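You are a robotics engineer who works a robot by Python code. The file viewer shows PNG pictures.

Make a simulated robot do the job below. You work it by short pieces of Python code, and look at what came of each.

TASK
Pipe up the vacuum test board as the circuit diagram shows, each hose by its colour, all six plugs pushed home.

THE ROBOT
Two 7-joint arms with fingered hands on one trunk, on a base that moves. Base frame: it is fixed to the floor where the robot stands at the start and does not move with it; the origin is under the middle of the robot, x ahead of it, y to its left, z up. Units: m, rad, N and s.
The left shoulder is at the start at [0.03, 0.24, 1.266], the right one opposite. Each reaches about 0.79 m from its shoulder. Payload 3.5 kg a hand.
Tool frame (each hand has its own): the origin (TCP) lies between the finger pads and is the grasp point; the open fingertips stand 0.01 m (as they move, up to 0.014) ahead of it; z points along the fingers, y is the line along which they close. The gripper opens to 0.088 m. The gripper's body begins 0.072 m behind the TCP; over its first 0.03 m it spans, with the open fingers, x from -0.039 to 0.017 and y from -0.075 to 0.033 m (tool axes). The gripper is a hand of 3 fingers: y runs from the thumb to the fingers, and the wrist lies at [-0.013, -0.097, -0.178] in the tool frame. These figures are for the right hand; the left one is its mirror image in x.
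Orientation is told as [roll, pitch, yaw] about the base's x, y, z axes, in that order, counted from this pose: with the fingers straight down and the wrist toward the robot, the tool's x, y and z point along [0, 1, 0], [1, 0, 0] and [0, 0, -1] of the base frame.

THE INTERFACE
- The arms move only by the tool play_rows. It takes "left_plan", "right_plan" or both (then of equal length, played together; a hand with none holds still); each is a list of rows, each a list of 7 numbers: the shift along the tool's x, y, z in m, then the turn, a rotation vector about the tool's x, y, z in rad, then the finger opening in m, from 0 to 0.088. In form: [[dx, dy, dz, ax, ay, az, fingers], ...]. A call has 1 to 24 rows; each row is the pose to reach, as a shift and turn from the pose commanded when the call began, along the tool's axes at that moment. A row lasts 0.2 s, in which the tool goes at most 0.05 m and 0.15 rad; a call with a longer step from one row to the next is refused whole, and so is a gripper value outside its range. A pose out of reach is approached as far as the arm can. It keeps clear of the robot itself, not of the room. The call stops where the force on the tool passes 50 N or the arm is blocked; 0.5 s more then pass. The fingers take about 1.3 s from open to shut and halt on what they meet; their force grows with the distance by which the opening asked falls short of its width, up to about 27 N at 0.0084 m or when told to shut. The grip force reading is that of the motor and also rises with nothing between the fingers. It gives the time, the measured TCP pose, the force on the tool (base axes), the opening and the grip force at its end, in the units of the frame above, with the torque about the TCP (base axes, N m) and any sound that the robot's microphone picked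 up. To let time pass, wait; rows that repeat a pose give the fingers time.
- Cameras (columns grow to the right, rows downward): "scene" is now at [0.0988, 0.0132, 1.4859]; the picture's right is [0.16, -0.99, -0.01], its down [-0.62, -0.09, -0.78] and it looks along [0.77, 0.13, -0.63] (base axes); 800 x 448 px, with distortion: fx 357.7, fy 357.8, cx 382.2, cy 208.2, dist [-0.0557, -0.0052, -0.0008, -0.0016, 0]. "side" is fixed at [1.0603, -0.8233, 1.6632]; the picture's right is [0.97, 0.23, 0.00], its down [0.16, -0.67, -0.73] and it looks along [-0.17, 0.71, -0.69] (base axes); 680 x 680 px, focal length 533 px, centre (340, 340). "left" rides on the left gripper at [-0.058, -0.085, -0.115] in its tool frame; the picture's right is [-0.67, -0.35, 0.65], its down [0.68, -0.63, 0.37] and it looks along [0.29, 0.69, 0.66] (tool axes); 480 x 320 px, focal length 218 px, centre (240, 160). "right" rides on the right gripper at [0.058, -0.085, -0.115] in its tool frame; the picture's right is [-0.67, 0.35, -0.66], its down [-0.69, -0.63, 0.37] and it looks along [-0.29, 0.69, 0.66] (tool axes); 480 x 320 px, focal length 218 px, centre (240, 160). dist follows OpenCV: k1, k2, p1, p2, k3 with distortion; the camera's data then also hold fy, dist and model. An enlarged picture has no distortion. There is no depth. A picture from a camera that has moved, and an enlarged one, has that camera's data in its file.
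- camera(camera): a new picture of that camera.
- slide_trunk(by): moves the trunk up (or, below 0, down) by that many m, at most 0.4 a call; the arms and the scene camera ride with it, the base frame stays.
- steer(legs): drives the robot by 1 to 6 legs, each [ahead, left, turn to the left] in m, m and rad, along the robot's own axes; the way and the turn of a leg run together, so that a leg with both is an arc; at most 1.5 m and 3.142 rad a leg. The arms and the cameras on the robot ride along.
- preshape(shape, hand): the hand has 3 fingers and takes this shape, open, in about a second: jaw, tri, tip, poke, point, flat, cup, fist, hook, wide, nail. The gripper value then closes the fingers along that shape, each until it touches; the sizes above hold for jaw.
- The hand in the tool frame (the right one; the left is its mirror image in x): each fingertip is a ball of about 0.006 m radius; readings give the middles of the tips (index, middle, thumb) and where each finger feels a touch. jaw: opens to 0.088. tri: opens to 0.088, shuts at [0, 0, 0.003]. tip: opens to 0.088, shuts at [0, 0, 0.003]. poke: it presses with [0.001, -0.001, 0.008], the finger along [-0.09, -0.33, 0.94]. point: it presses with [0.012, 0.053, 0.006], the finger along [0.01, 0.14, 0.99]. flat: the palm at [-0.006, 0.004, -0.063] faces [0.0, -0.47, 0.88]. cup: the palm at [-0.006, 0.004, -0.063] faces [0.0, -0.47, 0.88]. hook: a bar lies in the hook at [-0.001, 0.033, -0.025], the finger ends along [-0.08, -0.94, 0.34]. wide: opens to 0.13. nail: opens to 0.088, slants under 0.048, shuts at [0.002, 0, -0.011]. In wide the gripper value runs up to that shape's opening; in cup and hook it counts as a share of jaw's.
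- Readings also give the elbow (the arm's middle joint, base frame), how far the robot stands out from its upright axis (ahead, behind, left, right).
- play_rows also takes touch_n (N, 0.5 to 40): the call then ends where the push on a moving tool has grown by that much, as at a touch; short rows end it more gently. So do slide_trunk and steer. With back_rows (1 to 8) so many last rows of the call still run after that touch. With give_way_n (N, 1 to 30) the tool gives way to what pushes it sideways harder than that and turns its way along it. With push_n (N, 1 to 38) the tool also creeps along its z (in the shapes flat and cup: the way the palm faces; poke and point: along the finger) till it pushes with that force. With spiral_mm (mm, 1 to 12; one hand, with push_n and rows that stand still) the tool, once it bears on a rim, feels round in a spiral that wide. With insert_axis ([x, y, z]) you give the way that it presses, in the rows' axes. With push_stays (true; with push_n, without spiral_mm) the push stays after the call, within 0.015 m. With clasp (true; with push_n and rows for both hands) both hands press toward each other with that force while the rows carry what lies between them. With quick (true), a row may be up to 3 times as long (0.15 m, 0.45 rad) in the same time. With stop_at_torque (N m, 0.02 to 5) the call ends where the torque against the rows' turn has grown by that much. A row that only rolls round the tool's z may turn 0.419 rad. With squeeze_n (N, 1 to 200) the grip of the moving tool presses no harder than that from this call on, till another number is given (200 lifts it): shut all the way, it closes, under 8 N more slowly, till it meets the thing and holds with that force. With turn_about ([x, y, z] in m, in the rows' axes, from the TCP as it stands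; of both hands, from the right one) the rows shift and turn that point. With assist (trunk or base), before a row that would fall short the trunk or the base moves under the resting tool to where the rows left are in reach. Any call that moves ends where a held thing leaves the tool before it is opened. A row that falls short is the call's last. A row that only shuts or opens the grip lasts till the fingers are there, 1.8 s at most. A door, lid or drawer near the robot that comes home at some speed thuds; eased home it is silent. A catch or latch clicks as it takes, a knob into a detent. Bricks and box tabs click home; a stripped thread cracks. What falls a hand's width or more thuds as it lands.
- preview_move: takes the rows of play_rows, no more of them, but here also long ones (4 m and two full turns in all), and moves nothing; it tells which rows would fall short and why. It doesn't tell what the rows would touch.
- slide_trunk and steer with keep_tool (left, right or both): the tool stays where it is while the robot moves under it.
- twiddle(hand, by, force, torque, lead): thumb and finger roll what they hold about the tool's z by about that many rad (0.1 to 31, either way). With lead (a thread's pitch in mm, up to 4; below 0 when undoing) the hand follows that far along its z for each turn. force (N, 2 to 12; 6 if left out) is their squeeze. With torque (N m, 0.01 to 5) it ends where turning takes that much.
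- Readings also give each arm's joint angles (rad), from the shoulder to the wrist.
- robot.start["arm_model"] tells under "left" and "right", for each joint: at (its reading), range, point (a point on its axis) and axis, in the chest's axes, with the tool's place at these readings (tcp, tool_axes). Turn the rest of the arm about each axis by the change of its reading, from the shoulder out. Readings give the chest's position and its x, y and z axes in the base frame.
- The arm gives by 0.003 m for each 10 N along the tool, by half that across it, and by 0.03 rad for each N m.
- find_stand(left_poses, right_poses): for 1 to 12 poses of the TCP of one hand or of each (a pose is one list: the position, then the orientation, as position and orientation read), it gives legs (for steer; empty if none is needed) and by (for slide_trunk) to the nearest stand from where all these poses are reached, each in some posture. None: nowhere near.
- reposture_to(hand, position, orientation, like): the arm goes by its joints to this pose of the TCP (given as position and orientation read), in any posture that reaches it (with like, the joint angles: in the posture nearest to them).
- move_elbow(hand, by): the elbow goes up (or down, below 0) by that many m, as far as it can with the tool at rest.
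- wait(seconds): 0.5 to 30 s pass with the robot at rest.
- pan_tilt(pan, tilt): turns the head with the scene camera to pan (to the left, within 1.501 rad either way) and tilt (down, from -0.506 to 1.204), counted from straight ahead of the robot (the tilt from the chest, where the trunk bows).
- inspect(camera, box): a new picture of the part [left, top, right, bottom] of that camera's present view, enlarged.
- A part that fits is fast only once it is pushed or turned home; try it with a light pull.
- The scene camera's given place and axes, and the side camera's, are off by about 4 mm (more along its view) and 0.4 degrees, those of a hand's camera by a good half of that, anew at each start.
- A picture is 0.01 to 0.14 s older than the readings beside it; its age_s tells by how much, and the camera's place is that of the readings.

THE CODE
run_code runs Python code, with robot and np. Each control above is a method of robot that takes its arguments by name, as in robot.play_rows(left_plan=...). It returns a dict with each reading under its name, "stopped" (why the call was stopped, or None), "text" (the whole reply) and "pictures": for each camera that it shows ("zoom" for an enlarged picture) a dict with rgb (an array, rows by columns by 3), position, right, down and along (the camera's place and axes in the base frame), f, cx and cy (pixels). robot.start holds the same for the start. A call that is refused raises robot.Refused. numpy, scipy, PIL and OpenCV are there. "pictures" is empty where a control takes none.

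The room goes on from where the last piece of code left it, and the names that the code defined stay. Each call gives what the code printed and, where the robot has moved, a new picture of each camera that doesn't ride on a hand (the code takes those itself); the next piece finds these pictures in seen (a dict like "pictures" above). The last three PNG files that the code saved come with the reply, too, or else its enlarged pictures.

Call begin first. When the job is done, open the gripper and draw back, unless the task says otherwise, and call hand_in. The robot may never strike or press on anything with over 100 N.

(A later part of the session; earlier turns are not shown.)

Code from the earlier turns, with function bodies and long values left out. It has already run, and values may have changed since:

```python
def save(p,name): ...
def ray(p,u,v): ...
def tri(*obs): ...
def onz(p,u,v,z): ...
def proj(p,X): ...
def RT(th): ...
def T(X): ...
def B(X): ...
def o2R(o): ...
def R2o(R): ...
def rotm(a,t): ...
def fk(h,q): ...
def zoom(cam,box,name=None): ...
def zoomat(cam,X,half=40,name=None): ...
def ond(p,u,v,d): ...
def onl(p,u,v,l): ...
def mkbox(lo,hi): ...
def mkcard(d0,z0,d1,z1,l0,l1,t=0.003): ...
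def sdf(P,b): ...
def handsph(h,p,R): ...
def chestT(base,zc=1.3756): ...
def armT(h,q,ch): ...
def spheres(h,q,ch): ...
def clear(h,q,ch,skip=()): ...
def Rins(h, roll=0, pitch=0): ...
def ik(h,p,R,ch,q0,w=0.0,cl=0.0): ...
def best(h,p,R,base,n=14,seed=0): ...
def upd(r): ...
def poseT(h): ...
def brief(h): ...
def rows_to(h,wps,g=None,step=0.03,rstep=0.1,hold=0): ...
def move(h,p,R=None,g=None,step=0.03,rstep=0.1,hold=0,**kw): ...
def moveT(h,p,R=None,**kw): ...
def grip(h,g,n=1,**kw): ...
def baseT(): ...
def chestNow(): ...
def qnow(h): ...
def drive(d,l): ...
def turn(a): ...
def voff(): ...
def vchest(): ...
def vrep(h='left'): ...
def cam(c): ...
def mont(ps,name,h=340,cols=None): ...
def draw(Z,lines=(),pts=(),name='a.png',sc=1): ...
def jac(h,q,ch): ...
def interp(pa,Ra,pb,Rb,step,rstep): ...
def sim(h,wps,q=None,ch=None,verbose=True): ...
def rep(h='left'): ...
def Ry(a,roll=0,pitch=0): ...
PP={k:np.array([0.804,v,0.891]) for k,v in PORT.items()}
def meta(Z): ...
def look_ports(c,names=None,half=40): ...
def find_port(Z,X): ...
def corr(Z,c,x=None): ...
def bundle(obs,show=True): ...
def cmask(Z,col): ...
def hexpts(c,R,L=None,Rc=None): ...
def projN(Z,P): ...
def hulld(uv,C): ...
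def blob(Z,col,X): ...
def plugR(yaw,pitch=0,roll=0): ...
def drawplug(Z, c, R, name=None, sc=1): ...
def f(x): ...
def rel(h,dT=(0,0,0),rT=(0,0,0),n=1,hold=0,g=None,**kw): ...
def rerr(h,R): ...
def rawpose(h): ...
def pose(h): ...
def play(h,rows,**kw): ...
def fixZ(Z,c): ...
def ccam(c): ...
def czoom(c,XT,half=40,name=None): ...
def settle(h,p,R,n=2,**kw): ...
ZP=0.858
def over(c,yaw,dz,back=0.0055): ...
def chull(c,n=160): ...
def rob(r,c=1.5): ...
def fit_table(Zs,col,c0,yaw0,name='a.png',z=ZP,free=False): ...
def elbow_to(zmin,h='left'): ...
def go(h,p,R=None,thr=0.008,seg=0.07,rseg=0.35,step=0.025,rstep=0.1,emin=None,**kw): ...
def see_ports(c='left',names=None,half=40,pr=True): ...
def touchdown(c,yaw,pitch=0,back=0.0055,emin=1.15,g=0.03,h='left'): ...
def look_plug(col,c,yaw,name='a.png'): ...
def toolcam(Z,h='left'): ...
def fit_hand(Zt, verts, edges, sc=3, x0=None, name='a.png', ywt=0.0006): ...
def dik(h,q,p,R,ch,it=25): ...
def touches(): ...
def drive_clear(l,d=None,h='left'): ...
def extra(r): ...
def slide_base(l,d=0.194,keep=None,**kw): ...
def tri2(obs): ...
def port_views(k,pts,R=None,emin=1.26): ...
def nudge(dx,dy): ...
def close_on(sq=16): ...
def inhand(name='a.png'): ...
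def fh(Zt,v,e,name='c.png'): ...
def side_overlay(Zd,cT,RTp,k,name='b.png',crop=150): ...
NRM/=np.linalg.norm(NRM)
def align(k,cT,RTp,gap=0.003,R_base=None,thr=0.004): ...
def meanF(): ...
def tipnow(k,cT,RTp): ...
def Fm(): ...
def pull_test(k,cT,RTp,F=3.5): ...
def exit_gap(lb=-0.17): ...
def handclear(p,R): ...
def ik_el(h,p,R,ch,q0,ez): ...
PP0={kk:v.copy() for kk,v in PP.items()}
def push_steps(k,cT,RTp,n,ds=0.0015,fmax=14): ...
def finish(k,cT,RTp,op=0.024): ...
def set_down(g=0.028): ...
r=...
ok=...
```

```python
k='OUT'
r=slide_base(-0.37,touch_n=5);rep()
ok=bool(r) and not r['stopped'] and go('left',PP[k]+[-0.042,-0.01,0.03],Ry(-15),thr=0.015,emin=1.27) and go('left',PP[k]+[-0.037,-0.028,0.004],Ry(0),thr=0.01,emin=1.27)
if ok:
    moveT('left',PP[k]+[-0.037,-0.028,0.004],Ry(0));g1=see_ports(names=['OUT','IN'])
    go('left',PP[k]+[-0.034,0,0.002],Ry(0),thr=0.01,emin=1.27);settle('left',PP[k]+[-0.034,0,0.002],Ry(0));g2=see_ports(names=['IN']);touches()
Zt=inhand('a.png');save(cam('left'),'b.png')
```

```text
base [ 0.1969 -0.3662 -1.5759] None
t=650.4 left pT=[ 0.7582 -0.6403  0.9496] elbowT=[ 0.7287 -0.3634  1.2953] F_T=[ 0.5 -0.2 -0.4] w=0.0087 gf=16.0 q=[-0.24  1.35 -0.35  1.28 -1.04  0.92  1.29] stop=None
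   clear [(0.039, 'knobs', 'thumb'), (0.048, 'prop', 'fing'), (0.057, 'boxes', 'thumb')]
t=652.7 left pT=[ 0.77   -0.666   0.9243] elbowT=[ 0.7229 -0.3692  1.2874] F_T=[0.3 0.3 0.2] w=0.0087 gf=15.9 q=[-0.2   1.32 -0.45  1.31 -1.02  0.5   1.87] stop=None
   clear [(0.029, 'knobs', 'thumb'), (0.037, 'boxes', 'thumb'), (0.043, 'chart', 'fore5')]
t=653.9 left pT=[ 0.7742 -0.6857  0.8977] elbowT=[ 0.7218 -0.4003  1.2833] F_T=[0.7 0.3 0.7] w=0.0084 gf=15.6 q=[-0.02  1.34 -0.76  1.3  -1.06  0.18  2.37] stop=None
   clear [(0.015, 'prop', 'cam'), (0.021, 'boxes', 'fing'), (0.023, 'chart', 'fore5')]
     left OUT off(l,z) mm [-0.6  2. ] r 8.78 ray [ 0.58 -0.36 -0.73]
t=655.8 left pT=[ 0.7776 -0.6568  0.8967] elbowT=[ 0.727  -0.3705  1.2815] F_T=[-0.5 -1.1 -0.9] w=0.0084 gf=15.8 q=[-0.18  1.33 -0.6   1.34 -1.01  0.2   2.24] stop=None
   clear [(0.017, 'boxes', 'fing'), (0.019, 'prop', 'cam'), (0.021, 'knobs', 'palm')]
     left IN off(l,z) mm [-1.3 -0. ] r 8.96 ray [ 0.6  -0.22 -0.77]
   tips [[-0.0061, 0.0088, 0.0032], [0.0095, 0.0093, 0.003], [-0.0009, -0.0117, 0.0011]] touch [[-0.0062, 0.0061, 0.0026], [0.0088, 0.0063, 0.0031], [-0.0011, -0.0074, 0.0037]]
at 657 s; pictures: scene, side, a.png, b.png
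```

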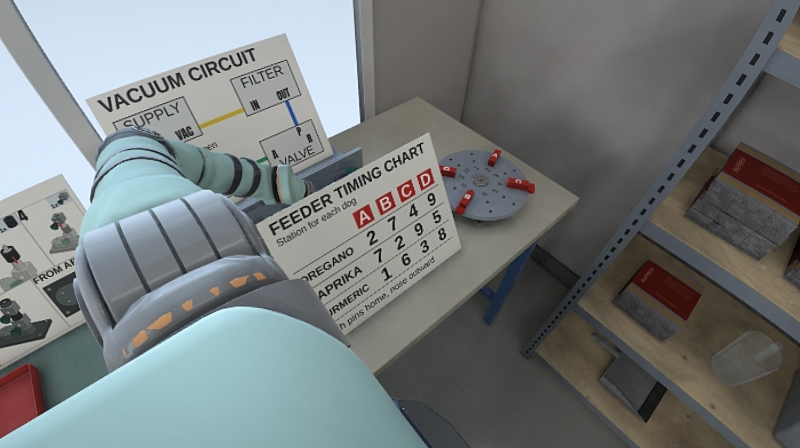

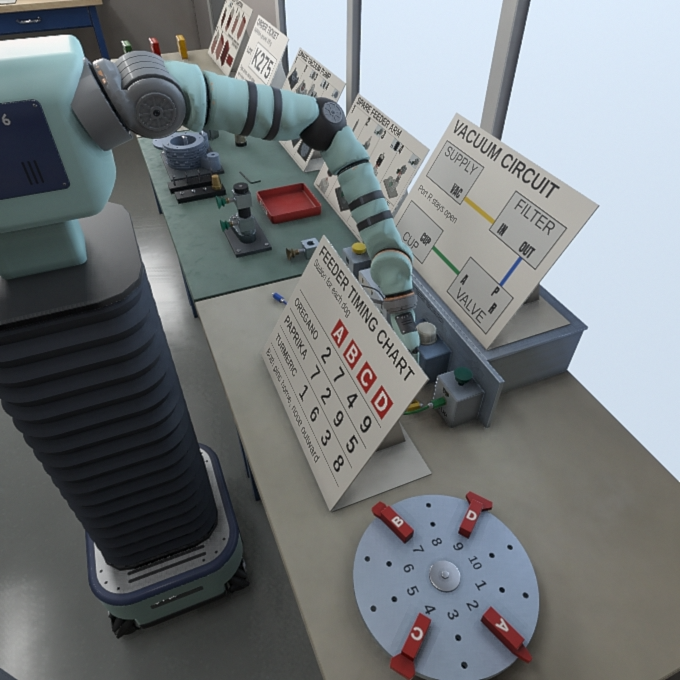

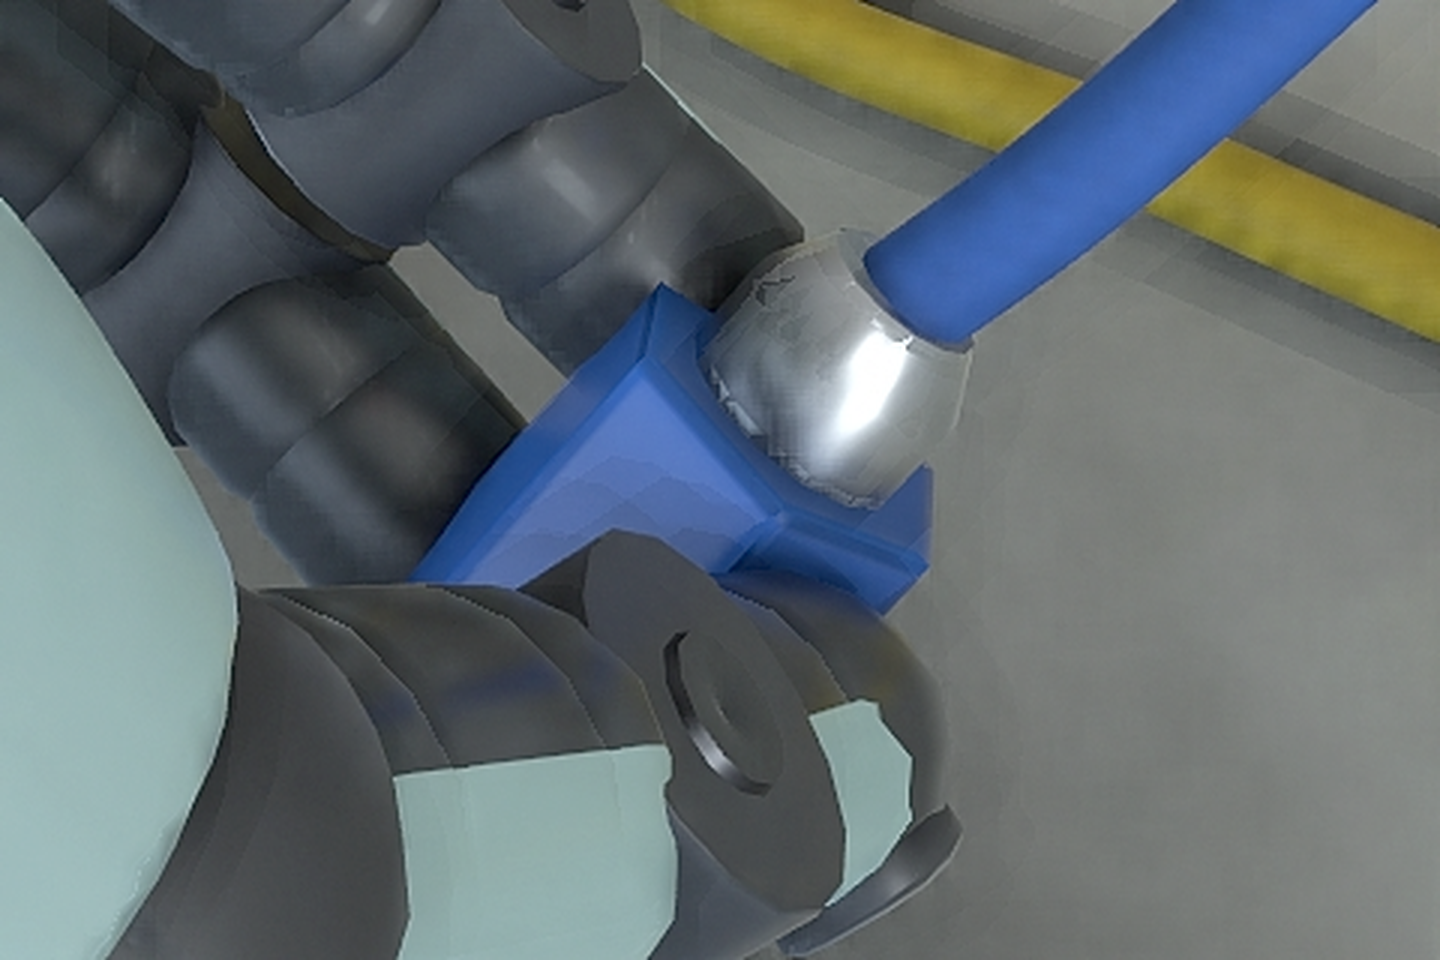

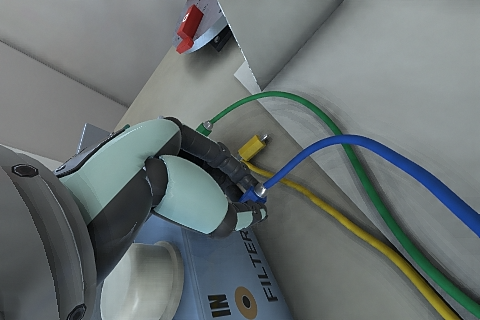

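```python
v=[(662,282),(645,355),(780,513),(928,566),(931,470)];e={0:(527,426),1:(442,580),2:(720,572),3:(885,615)}
cT,RTp=fh(Zt,v,e,'a.png')
PP['OUT']=PP0['OUT']+[-0.0002,-0.0012,0.0005]
if align('OUT',cT,RTp):
    g=see_ports(names=['IN'])
    r=rel('left',NRM*0.009,n=12,touch_n=3);tipnow('OUT',cT,RTp);touches()
    Z1=toolcam(fixZ(zoom('left',[215,170,295,223]),'left'))
    grip('left',0.0,n=2,squeeze_n=22);s=push_steps('OUT',cT,RTp,3,fmax=8.5);touches()
    Z2=toolcam(fixZ(zoom('left',[215,170,295,223]),'left'));mont([Zt,Z1,Z2],'b.png',330)
```

```text
centre [ 0.0042 -0.0013  0.0024] yaw,pitch,roll [ -2.5  -5.  -22. ] tip [ 0.0271 -0.0023  0.0044] res [-0.1 -3.7 -0.7 -0.2 -0.5 -1.1 -0.7  1.2  0.   2.1  0.2 -1.4 -0.9  0.8  0.4]
t=658.5 left pT=[ 0.7814 -0.659   0.8973] elbowT=[ 0.7315 -0.3881  1.296 ] F_T=[ 0.8 -0.1  0. ] w=0.0078 gf=15.6 q=[-0.07  1.4  -0.8   1.38 -1.04  0.07  2.36] stop=None
   clear [(0.015, 'prop', 'cam'), (0.016, 'boxes', 'fing'), (0.024, 'chart', 'fore5')]
   tip-port mm [-3.1 -0.1  0.3] axis [ 1.    -0.     0.002] F [-0.2  0.3 -1. ] Tq [0.03 0.01 0.03] w 0.0077
     left IN off(l,z) mm [-0.5 -2.3] r 8.93 ray [ 0.63 -0.23 -0.74]
  > stopped in row 11 (left hand): the force on the tool changed by as much as was asked; the commanded pose now lies on the row's line, as far along as the tool got
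   tip-port mm [ 2.3 -0.7  0.4] axis [ 1.    -0.     0.002] F [-1.   0.3  0.3] Tq [-0.03 -0.03 -0.01] w 0.0078
   tips [[-0.0059, 0.0085, 0.0034], [0.0095, 0.0093, 0.003], [-0.0022, -0.0119, 0.0012]] touch [[-0.0072, 0.0062, 0.0031], [0.0079, 0.005, 0.0027], [-0.0021, -0.0076, 0.0021]]
   tip-port mm [ 3.1 -1.   0.4] axis [ 1.    -0.003  0.   ] F [-5.1 -0.1  0.4] Tq [ 0.    0.04 -0.01] w 0.0054
   tip-port mm [ 4.3 -0.9  0.8] axis [ 1.    -0.003  0.   ] F [-6.1 -1.9 -0.3] Tq [0.   0.04 0.  ] w 0.0051
   tip-port mm [ 5.6 -1.   0.8] axis [ 1.    -0.003 -0.002] F [-8.4 -1.7 -0.3] Tq [-0.02  0.02 -0.03] w 0.005
   tips [[-0.0044, 0.0105, 0.0039], [0.0101, 0.0081, 0.0041], [-0.0015, -0.0109, 0.002]] touch [[-0.0061, 0.0071, 0.0036], [0.0095, 0.0051, 0.0035], [-0.0017, -0.0065, 0.0019]]
at 666 s; pictures: scene, side, a.png, b.png
```

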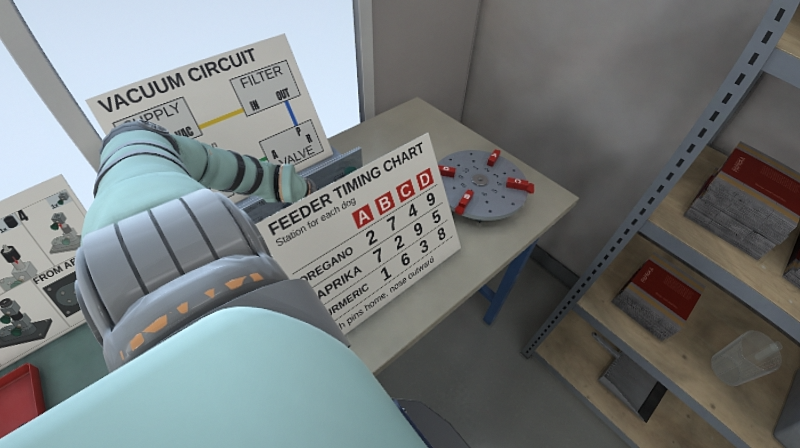

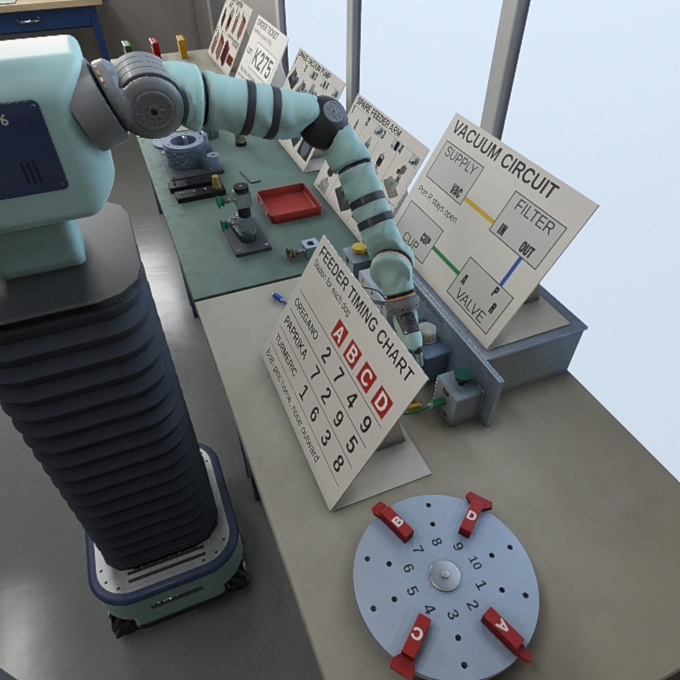

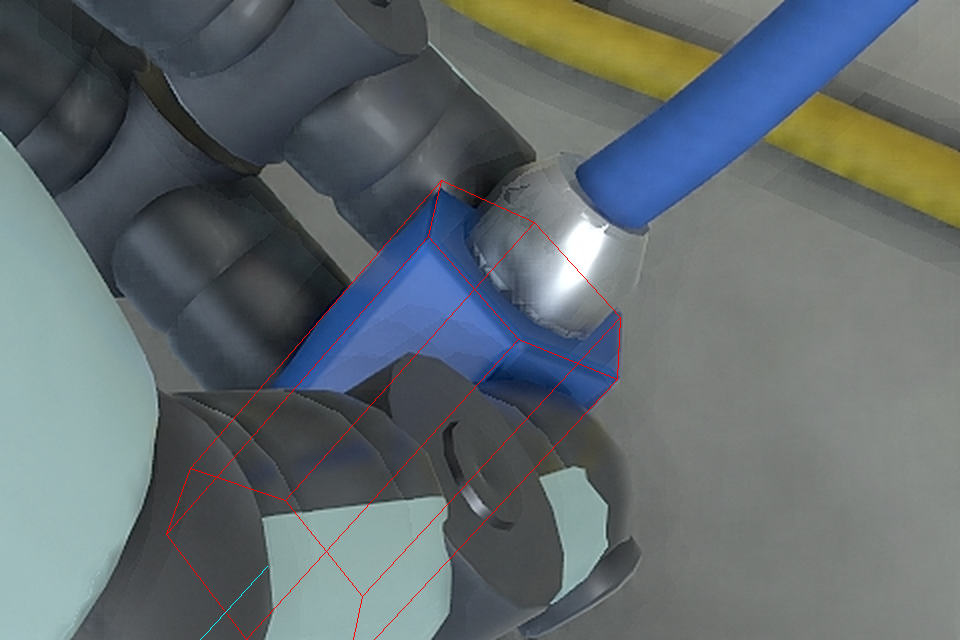

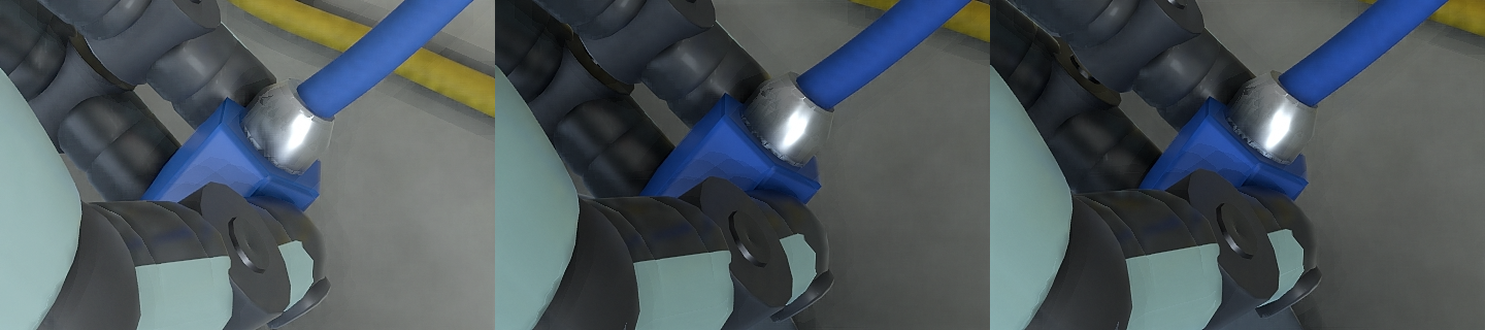

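```python
s=push_steps('OUT',cT,RTp,6,fmax=16);touches();print('snap',s);Z3=inhand('c.png')
if s:
    finish('OUT',cT,RTp)
    go('left',PP['OUT']+[-0.032,-0.035,0.05],Ry(-8),thr=0.008,emin=1.27)
    czoom('left',PP['OUT']+[-0.012,0,0],50,'a.png');save(cam('left'),'b.png')
```

```text
tip-port mm [ 2.9 -1.2  1.9] axis [ 1.    -0.003 -0.002] F [-10.5  -1.9  -0.1] Tq [-0.01  0.04 -0.06] w 0.005
   tip-port mm [ 3.9 -1.1  2. ] axis [ 1.    -0.002 -0.003] F [-12.   -2.9  -0.3] Tq [-0.02  0.05 -0.04] w 0.0046
   tip-port mm [ 5.  -1.7  1.8] axis [ 1.    -0.005 -0.004] F [-12.8  -2.6   0.3] Tq [-0.02  0.05 -0.06] w 0.0046
   tip-port mm [ 6.4 -1.5  1.5] axis [ 1.    -0.005 -0.006] F [-15.4  -1.6  -0.7] Tq [ 0.    0.07 -0.07] w 0.0046
  > heard: snap
   tip-port mm [ 8.4 -1.2  1.4] axis [ 1.    -0.001 -0.004] F [-13.5  -0.9   0.2] Tq [-0.02  0.05  0.  ] w 0.0051
   tips [[-0.006, 0.0097, 0.0041], [0.0094, 0.0087, 0.004], [-0.0035, -0.0116, 0.0016]] touch [[-0.0065, 0.0068, 0.0039], [0.0084, 0.005, 0.0031], [-0.0033, -0.0065, 0.0034]]
snap True
   tip-port mm [ 9.6 -1.   1.3] axis [ 1.    -0.002 -0.002] F [-12.3   0.6   0.9] Tq [-0.02  0.03 -0.03] w 0.0045
   tip-port mm [10.6 -0.9  1.3] axis [ 1.    -0.003 -0.004] F [-14.    0.8   0. ] Tq [ 0.    0.06 -0.04] w 0.0048
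   tip-port mm [9.3 1.9 1.5] axis [ 1.    -0.002  0.   ] F [-8.   0.8  2.2] Tq [-0.01  0.01  0.05] w 0.0048
   tip-port mm [8.2 0.5 1.4] axis [ 1.    -0.002  0.   ] F [-4.4  0.9  1.9] Tq [-0.    0.01 -0.03] w 0.0052
   tip-port mm [7.1 0.2 1.5] axis [ 1.    -0.001  0.002] F [-1.8  1.2  0.4] Tq [-0.    0.01 -0.04] w 0.0052
   tip-port mm [6.1 0.5 1. ] axis [ 1.    -0.002  0.002] F [2.9 0.6 1.6] Tq [-0.02 -0.02 -0.03] w 0.0052
   tip-port mm [8.9 0.3 0.7] axis [ 1.    -0.002  0.002] F [-0.   0.7  1.9] Tq [ 0.02 -0.02 -0.08] w 0.0052
[-0.0915  0.0783  0.77  ]
t=685.0 left pT=[ 0.7909 -0.6588  0.9296] elbowT=[ 0.7361 -0.3805  1.3231] F_T=[-0.5  0.1 -0.4] w=0.0254 gf=0.1 q=[-0.14  1.48 -0.72  1.44 -1.    0.09  2.34] stop=None
   clear [(0.018, 'knobs', 'fing'), (0.025, 'boxes', 'fing'), (0.032, 'prop', 'cam')]
t=686.5 left pT=[ 0.7794 -0.6932  0.9448] elbowT=[ 0.7302 -0.3882  1.3089] F_T=[-0.1 -0.1  0.3] w=0.0254 gf=0.1 q=[-0.09  1.41 -0.59  1.34 -1.01  0.38  2.13] stop=None
   clear [(0.032, 'knobs', 'fing'), (0.035, 'chart', 'cam'), (0.043, 'boxes', 'fing')]
at 686 s; pictures: scene, side, c.png, a.png, b.png
```

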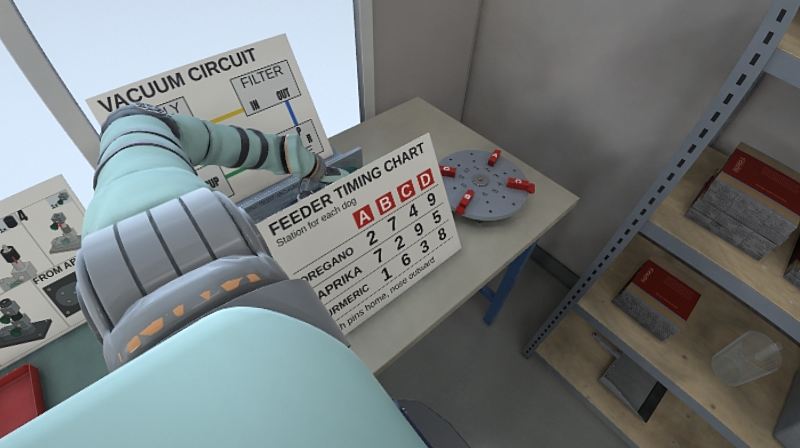

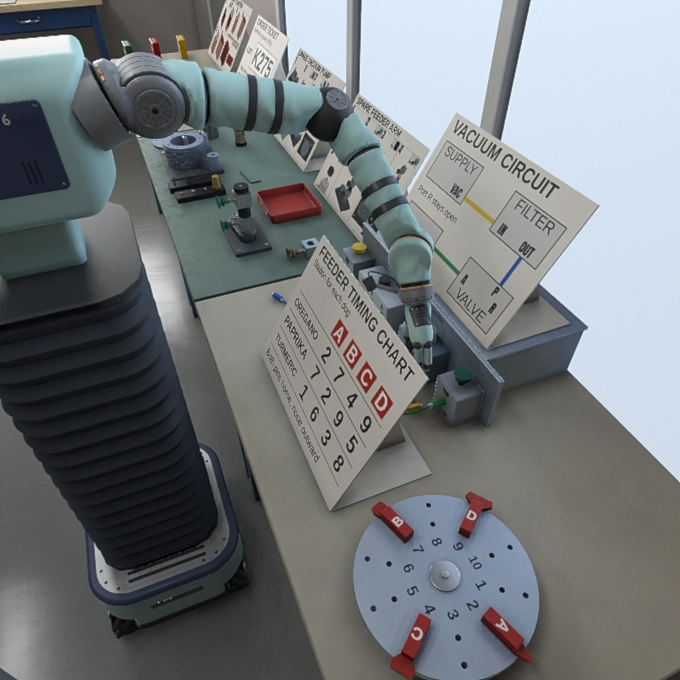

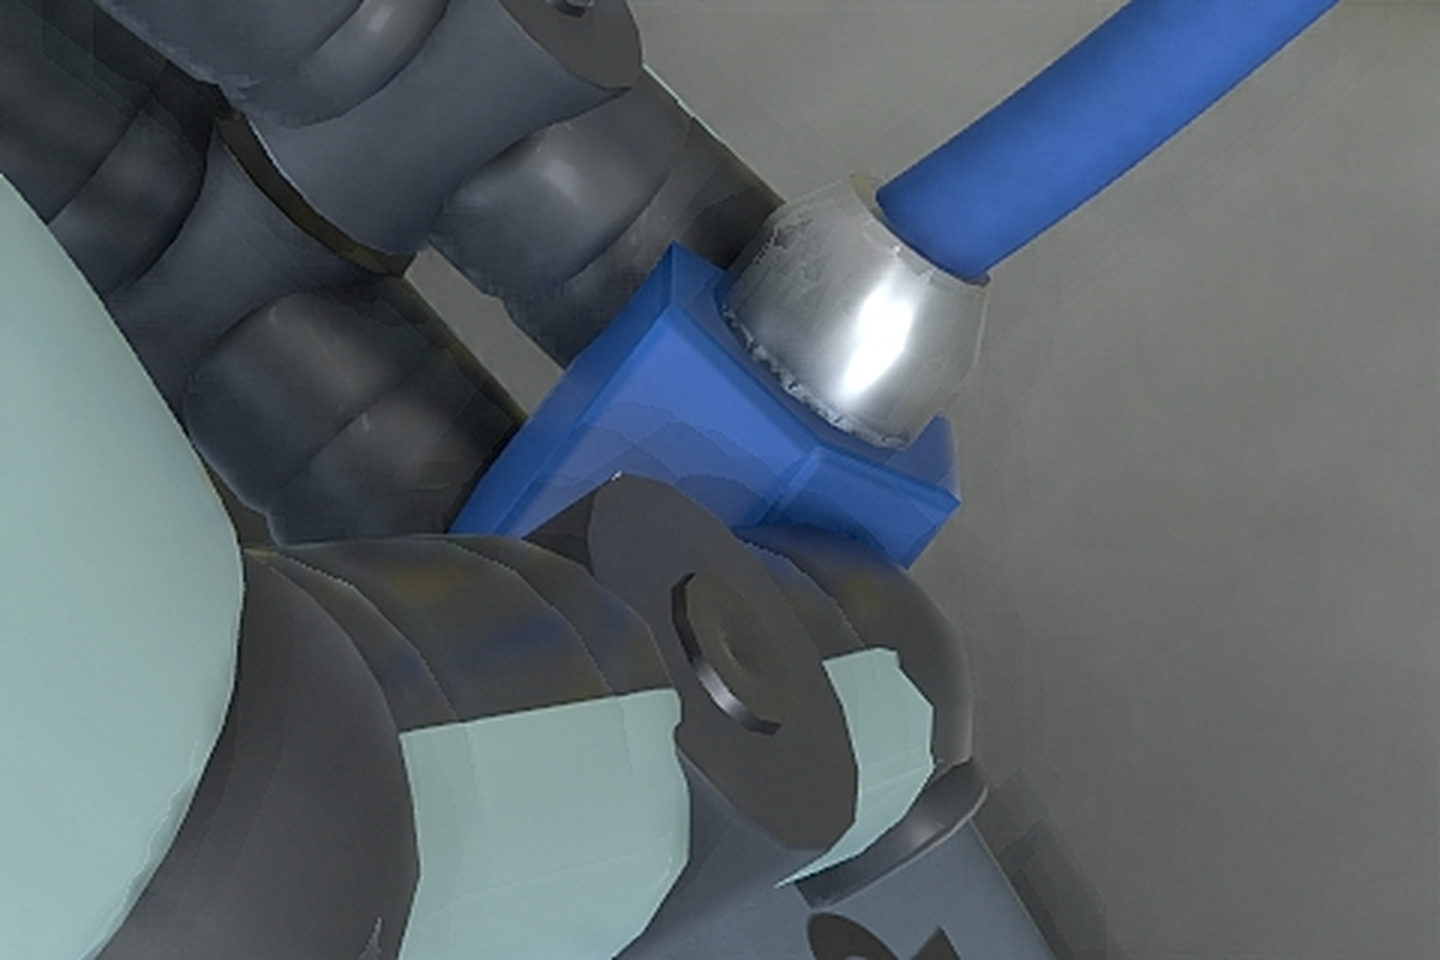

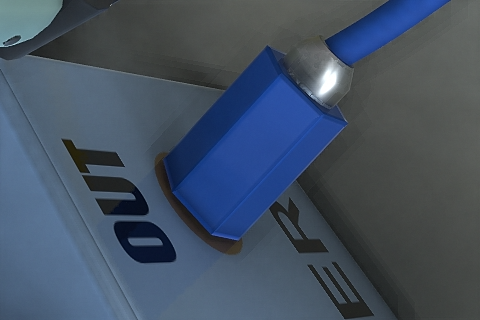

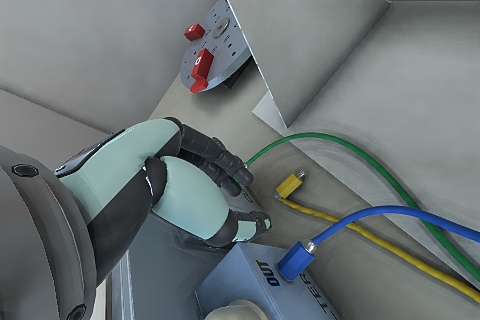

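```python
if exit_gap(-0.16):
    grip('left',0.03);go('left',(0.68,-0.33,0.97),Ry(-10),thr=0.02)
    P=ccam('left');save(P,'b.png')
    c0=T(onz(corr(seen['side'],'side'),279,298,ZP));print(c0)
    Z=czoom('left',c0,45);c,yaw=fit_table([Z],'blue',c0,115,'a.png')
    print(handclear(over(c,yaw,0.003),Ry(yaw)),handclear(over(c,yaw,0.03),Ry(yaw)))
    c_,Rc_=chestNow()
    for dl in(0,-0.06,-0.12):
        print(dl);sim('left',[((0.66,-0.31,0.95),Ry(25)),((0.64,-0.30,0.93),Ry(60)),(over(c,yaw,0.04),Ry(yaw)),(over(c,yaw,0.003),Ry(yaw))],ch=(c_+[-0.04,dl,0],Rc_))
```

```text
t=688.8 left pT=[ 0.7627 -0.6002  0.9445] elbowT=[ 0.7288 -0.3362  1.3044] F_T=[ 0.4  0.6 -0.2] w=0.0254 gf=0.0 q=[-0.43  1.35 -0.24  1.34 -0.97  0.85  1.28] stop=None
   clear [(0.034, 'knobs', 'thumb'), (0.052, 'boxes', 'thumb'), (0.052, 'prop', 'fing')]
base [ 0.1958 -0.1988 -1.5769] None
base [ 0.1919 -0.1603 -1.5759] None
t=694.3 left pT=[ 0.7586 -0.3936  0.9441] elbowT=[ 0.722  -0.1261  1.3019] F_T=[0.7 0.3 0.3] w=0.0254 gf=0.0 q=[-0.43  1.35 -0.24  1.34 -0.97  0.85  1.28] stop=None
   clear [(0.037, 'knobs', 'thumb'), (0.053, 'boxes', 'thumb'), (0.061, 'diag', 'wrist')]
t=697.4 left pT=[ 0.6801 -0.3302  0.9698] elbowT=[ 0.722  -0.0747  1.389 ] F_T=[ 0.4 -0.  -0.1] w=0.0301 gf=0.0 q=[-1.04  1.5  -0.02  1.97 -0.65 -0.04  1.89] stop=None
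   clear [(0.108, 'chart', 'fing'), (0.132, 'knobs', 'thumb'), (0.135, 'feeder', 'cam')]
[ 0.6308 -0.3092  0.858 ]
plug blue [ 0.629  -0.3041] yaw 113.0 roll,dz,pitch [-0.129  -0.      0.0006] med 0.19
[(0.052, 'chart', 'cam'), (0.113, 'part', 'fing')] [(0.058, 'chart', 'cam'), (0.116, 'part', 'fing')]
0
   sim [ 0.66 -0.31  0.95] q [-0.95  1.46 -0.2   2.05 -0.15 -0.62  2.13] elb [ 0.681 -0.069  1.369] (0.1, 'chart', 'fing') 0.0
   sim [ 0.64 -0.3   0.93] q [-0.77  1.17 -0.24  2.15  0.32 -1.29  2.31] elb [ 0.655 -0.036  1.287] (0.099, 'table', 'fing') 0.0
   sim [ 0.6311 -0.3091  0.898 ] q [-0.47  0.56 -0.02  1.96  0.72 -2.19  2.81] elb [ 0.547 -0.055  1.136] (0.055, 'feeder', 'fore1') 0.0
   sim [ 0.6311 -0.3091  0.861 ] q [-0.43  0.58 -0.1   1.82  0.64 -2.03  2.81] elb [ 0.551 -0.065  1.134] (0.03, 'table', 'fing') 0.0
-0.06
   sim [ 0.66 -0.31  0.95] q [-1.13  1.51 -0.23  2.06 -0.53 -0.66  2.51] elb [ 0.678 -0.121  1.394] (0.047, 'chart', 'fing') 0.0001
   sim [ 0.64 -0.3   0.93] q [-0.94  1.25 -0.29  2.18  0.12 -1.2   2.51] elb [ 0.659 -0.083  1.327] (0.099, 'table', 'fing') 0.0
   sim [ 0.6311 -0.3091  0.898 ] q [-0.66  0.66 -0.06  2.05  0.7  -2.05  2.86] elb [ 0.563 -0.067  1.176] (0.061, 'chart', 'cam') 0.0
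   sim [ 0.6311 -0.3091  0.861 ] q [-0.61  0.66 -0.14  1.91  0.62 -1.92  2.86] elb [ 0.564 -0.08   1.167] (0.03, 'table', 'fing') 0.0
-0.12
   sim [ 0.66 -0.31  0.95] q [-1.13  0.38  0.5   2.05  1.17 -0.66 -0.08] elb [ 0.471 -0.011  1.248] (0.001, 'chart', 'palm2') 0.0002
   sim [ 0.64 -0.3   0.93] q [-0.9  -0.15  0.66  2.18  0.6  -0.98  0.5 ] elb [ 0.339 -0.068  1.161] (0.095, 'feeder', 'fore5') 0.0
   sim [ 0.6311 -0.3091  0.898 ] q [-0.49 -0.37  0.79  2.12 -0.03 -1.46  1.51] elb [ 0.297 -0.18   1.104] (0.061, 'chart', 'cam') 0.0
   sim [ 0.6311 -0.3091  0.861 ] q [-0.48 -0.34  0.77  1.98 -0.1  -1.35  1.55] elb [ 0.304 -0.18   1.102] (0.03, 'table', 'fing') 0.0
at 697 s; pictures: scene, side, b.png, a.png
```

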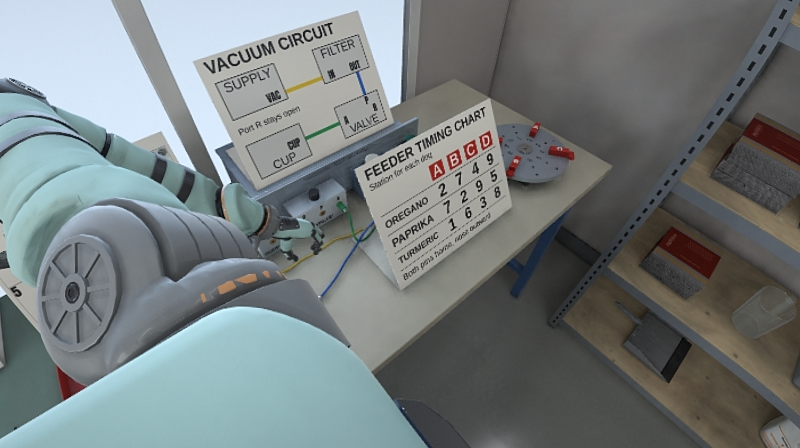

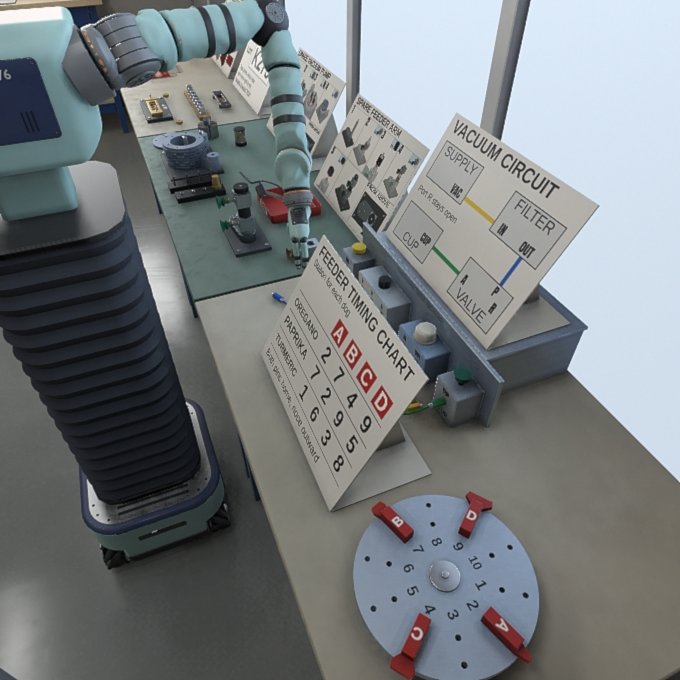

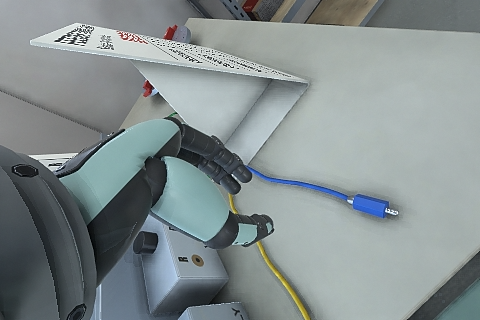

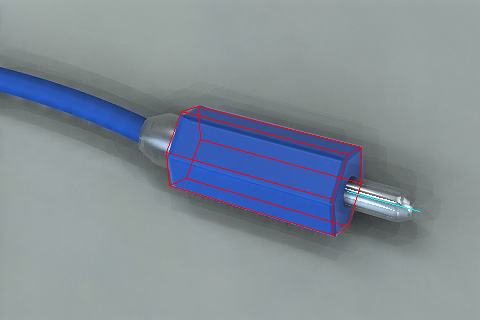

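```python
rep()
print(c,yaw)
```

```text
t=697.4 left pT=[ 0.6801 -0.3302  0.9698] elbowT=[ 0.722  -0.0747  1.389 ] F_T=[ 0.4 -0.  -0.1] w=0.0301 gf=0.0 q=[-1.04  1.5  -0.02  1.97 -0.65 -0.04  1.89] stop=None
   clear [(0.108, 'chart', 'fing'), (0.132, 'knobs', 'thumb'), (0.135, 'feeder', 'cam')]
[ 0.629  -0.3041  0.858 ] 113.01717037699362
at 697 s; pictures: none, as the robot has not moved
```

```python
print(baseT())
r=slide_base(-0.18,d=0.15,keep='left');rep()
path=[((0.66,-0.31,0.95),Ry(25)),((0.64,-0.30,0.93),Ry(60)),(over(c,yaw,0.04),Ry(yaw))]
print(sim('left',path))
```

```text
[ 0.1919 -0.1603 -1.5759]
base [ 0.1484 -0.1809 -1.5739] None
t=699.2 left pT=[ 0.6807 -0.3308  0.9706] elbowT=[ 0.6699 -0.0594  1.3744] F_T=[0.3 0.  0. ] w=0.0301 gf=0.1 q=[-1.09  1.37  0.12  1.84 -0.73  0.19  1.76] stop=None
   clear [(0.108, 'chart', 'fing'), (0.132, 'knobs', 'thumb'), (0.134, 'feeder', 'cam')]
   sim [ 0.66 -0.31  0.95] q [-1.04  1.42 -0.13  2.06 -0.2  -0.59  2.11] elb [ 0.674 -0.068  1.37 ] (0.11, 'chart', 'fing') 0.0
   sim [ 0.64 -0.3   0.93] q [-0.85  1.13 -0.19  2.16  0.27 -1.25  2.28] elb [ 0.646 -0.035  1.29 ] (0.099, 'table', 'fing') 0.0
   sim [ 0.6311 -0.3091  0.898 ] q [-0.53  0.53  0.02  1.99  0.67 -2.15  2.76] elb [ 0.537 -0.055  1.137] (0.058, 'feeder', 'fore1') 0.0
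(array([-0.5254,  0.5314,  0.0158,  1.9907,  0.6732, -2.1475,  2.7579]), (0.058, 'feeder', 'fore1'), np.float64(7.452779803306558e-07))
at 699 s; pictures: scene, side
```

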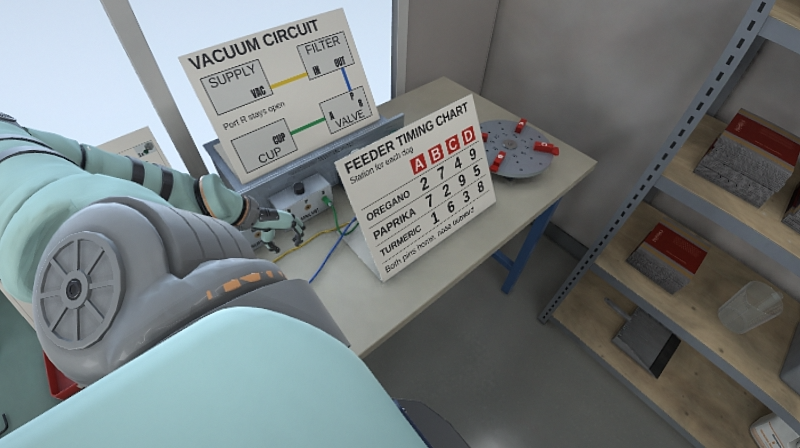

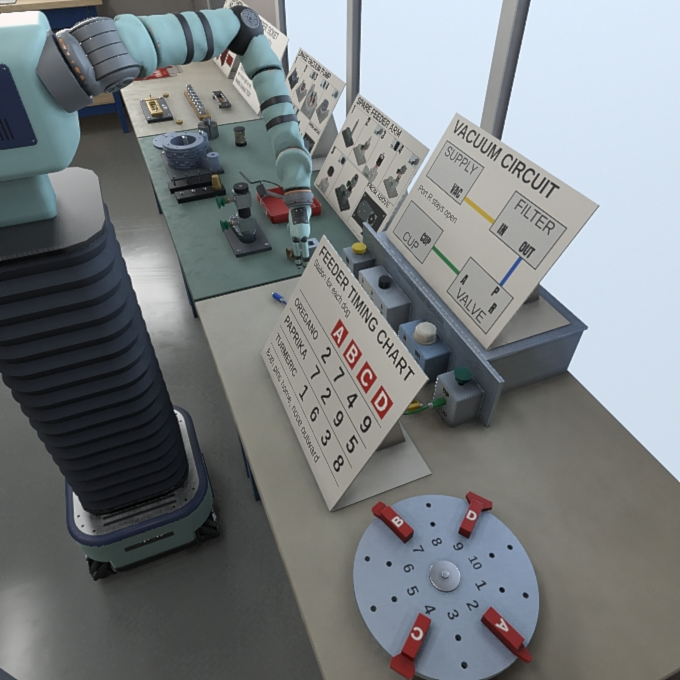

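```python
ok=True
for p_,R_ in path:
    ok=ok and go('left',p_,R_)
if ok:
    Z=czoom('left',c,60)
    c,yaw=fit_table([Z],'blue',c,yaw,'a.png')
    P=cam('left');save(P,'b.png') if False else None
```

```text
t=701.6 left pT=[ 0.6596 -0.31    0.9502] elbowT=[ 0.669  -0.0682  1.3706] F_T=[ 0.  -0.6 -0.7] w=0.0301 gf=0.1 q=[-1.06  1.4  -0.1   2.06 -0.2  -0.58  2.09] stop=None
   clear [(0.11, 'feeder', 'wrist'), (0.121, 'table', 'fing'), (0.128, 'boxes', 'fing')]
t=704.2 left pT=[ 0.6396 -0.3004  0.9299] elbowT=[ 0.6419 -0.0338  1.2926] F_T=[-0.7  0.2 -0.1] w=0.0301 gf=0.0 q=[-0.87  1.12 -0.18  2.16  0.26 -1.23  2.26] stop=None
   clear [(0.1, 'table', 'fing'), (0.114, 'feeder', 'fore6'), (0.132, 'boxes', 'fing')]
t=708.6 left pT=[ 0.6315 -0.3097  0.8973] elbowT=[ 0.5095 -0.051   1.1272] F_T=[-0.1  0.2  0.5] w=0.0301 gf=0.1 q=[-0.53  0.44  0.09  1.99  0.58 -2.1   2.63] stop=None
   clear [(0.056, 'feeder', 'fore1'), (0.062, 'chart', 'cam'), (0.067, 'table', 'fing')]
plug blue [ 0.6287 -0.3013] yaw 112.6 roll,dz,pitch [-0.0145 -0.     -0.0001] med 0.36
at 709 s; pictures: scene, side, a.png
```

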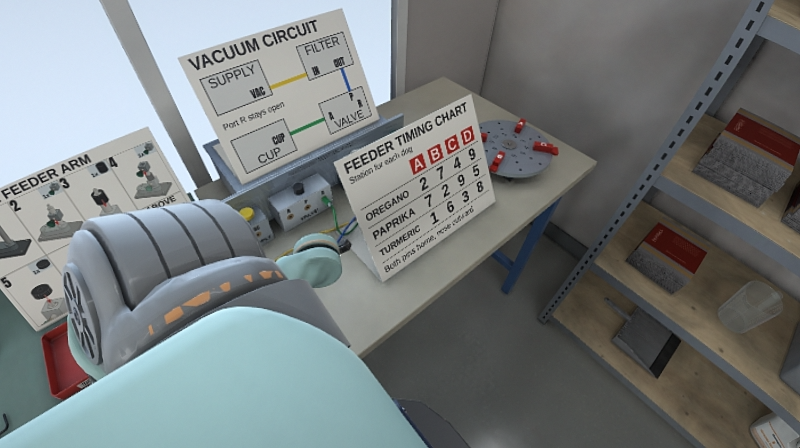

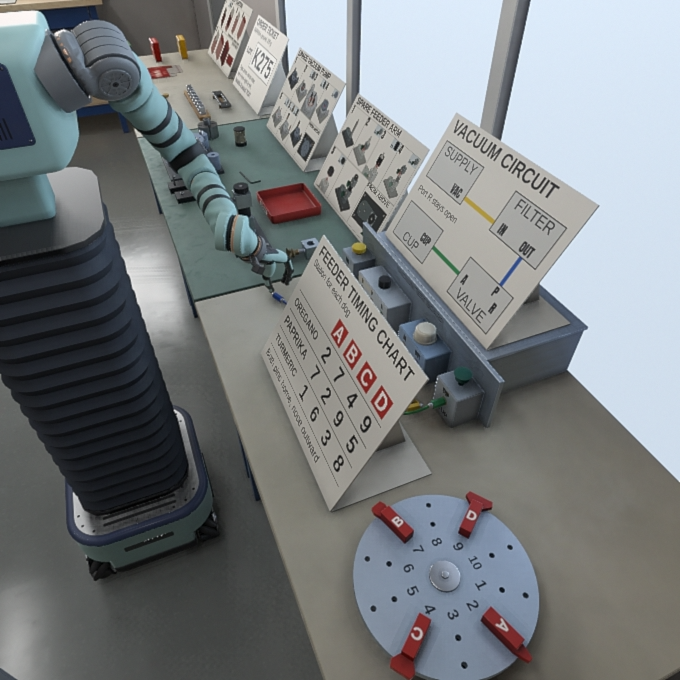

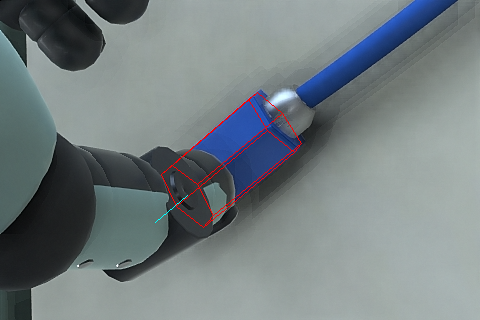

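```python
R=touchdown(c,yaw,back=0.006,emin=1.08)
if R is not None:
    c2,y2=look_plug('blue',c,yaw,'a.png')
```

```text
t=709.6 left pT=[ 0.6311 -0.3064  0.888 ] elbowT=[ 0.512  -0.0527  1.1277] F_T=[ 0.7 -0.5  0.2] w=0.0301 gf=0.0 q=[-0.54  0.44  0.07  1.97  0.55 -2.06  2.62] stop=None
   clear [(0.056, 'feeder', 'fore2'), (0.058, 'table', 'fing'), (0.063, 'chart', 'cam')]
  > stopped in row 10 (left hand): the force on the tool changed by as much as was asked; the commanded pose now lies on the row's line, as far along as the tool got
t=712.8 left pT=[ 0.6301 -0.3067  0.8594] elbowT=[ 0.5119 -0.0619  1.1265] F_T=[-0.3 -0.8  1. ] w=0.0301 gf=0.1 q=[-0.51  0.44  0.02  1.86  0.49 -1.96  2.62] stop=stopped in row 10 (left hand): the force on the tool changed by as much as was asked; the commanded pose now lies on the row's line, as far along as the tool got
   clear [(0.03, 'table', 'fing'), (0.05, 'feeder', 'fore1'), (0.055, 'chart', 'cam')]
[[-0.0041, 0.0209, 0.0028], [0.0083, 0.0208, 0.0034], [-0.0004, -0.0219, 0.0025]]
plug blue [ 0.6292 -0.3013] yaw 112.9 roll,dz,pitch [-0.0536 -0.     -0.0001] med 0.4
table 0.8496 plug centre in tool [0.0052 0.0012 0.0028]
at 713 s; pictures: scene, side, a.png
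```

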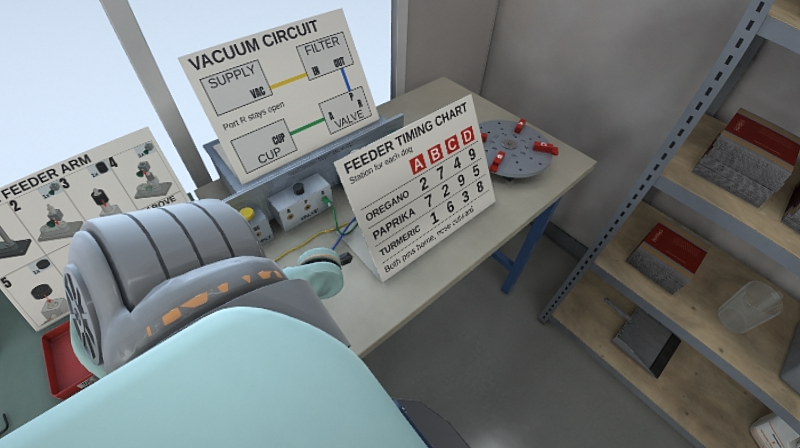

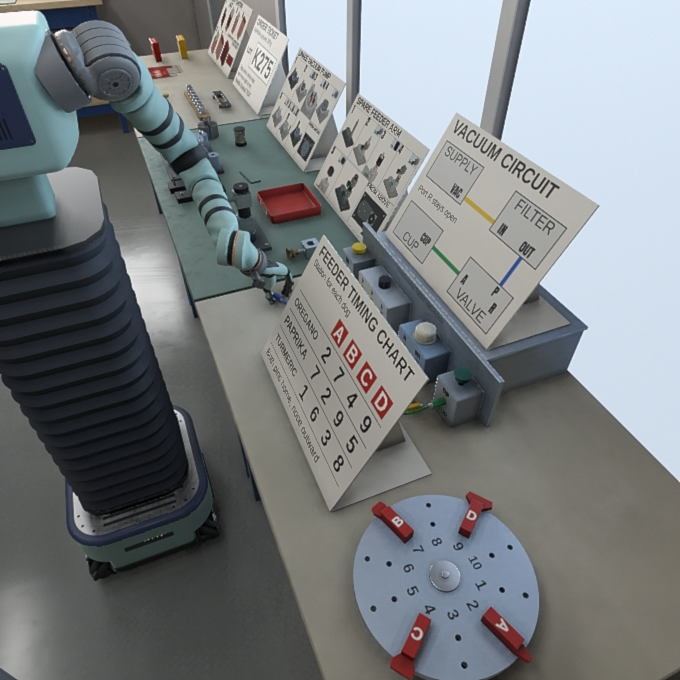

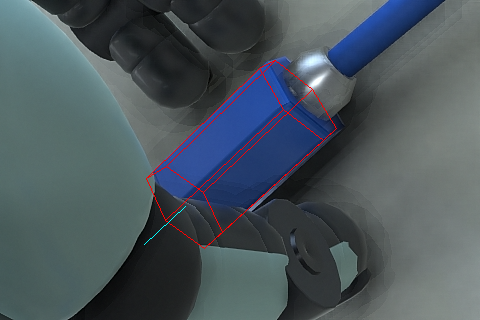

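```python
nudge(-0.002,0.001)
c2,y2=look_plug('blue',c2,y2,'a.png')
close_on(16)
Zt=inhand('b.png')
```

```text
plug blue [ 0.6279 -0.3031] yaw 113.1 roll,dz,pitch [-0.0699 -0.     -0.0001] med 0.6
table 0.8498 plug centre in tool [ 0.0064 -0.002   0.0028]
   tips [[-0.0059, 0.0092, 0.0031], [0.0095, 0.0114, 0.0023], [0.0007, -0.0107, 0.0018]] touch [[-0.0058, 0.0071, 0.0015], [0.0088, 0.0072, 0.0014], [0.0007, -0.0082, 0.0032]]
   w 0.0112 16.0
at 718 s; pictures: scene, side, a.png, b.png
```

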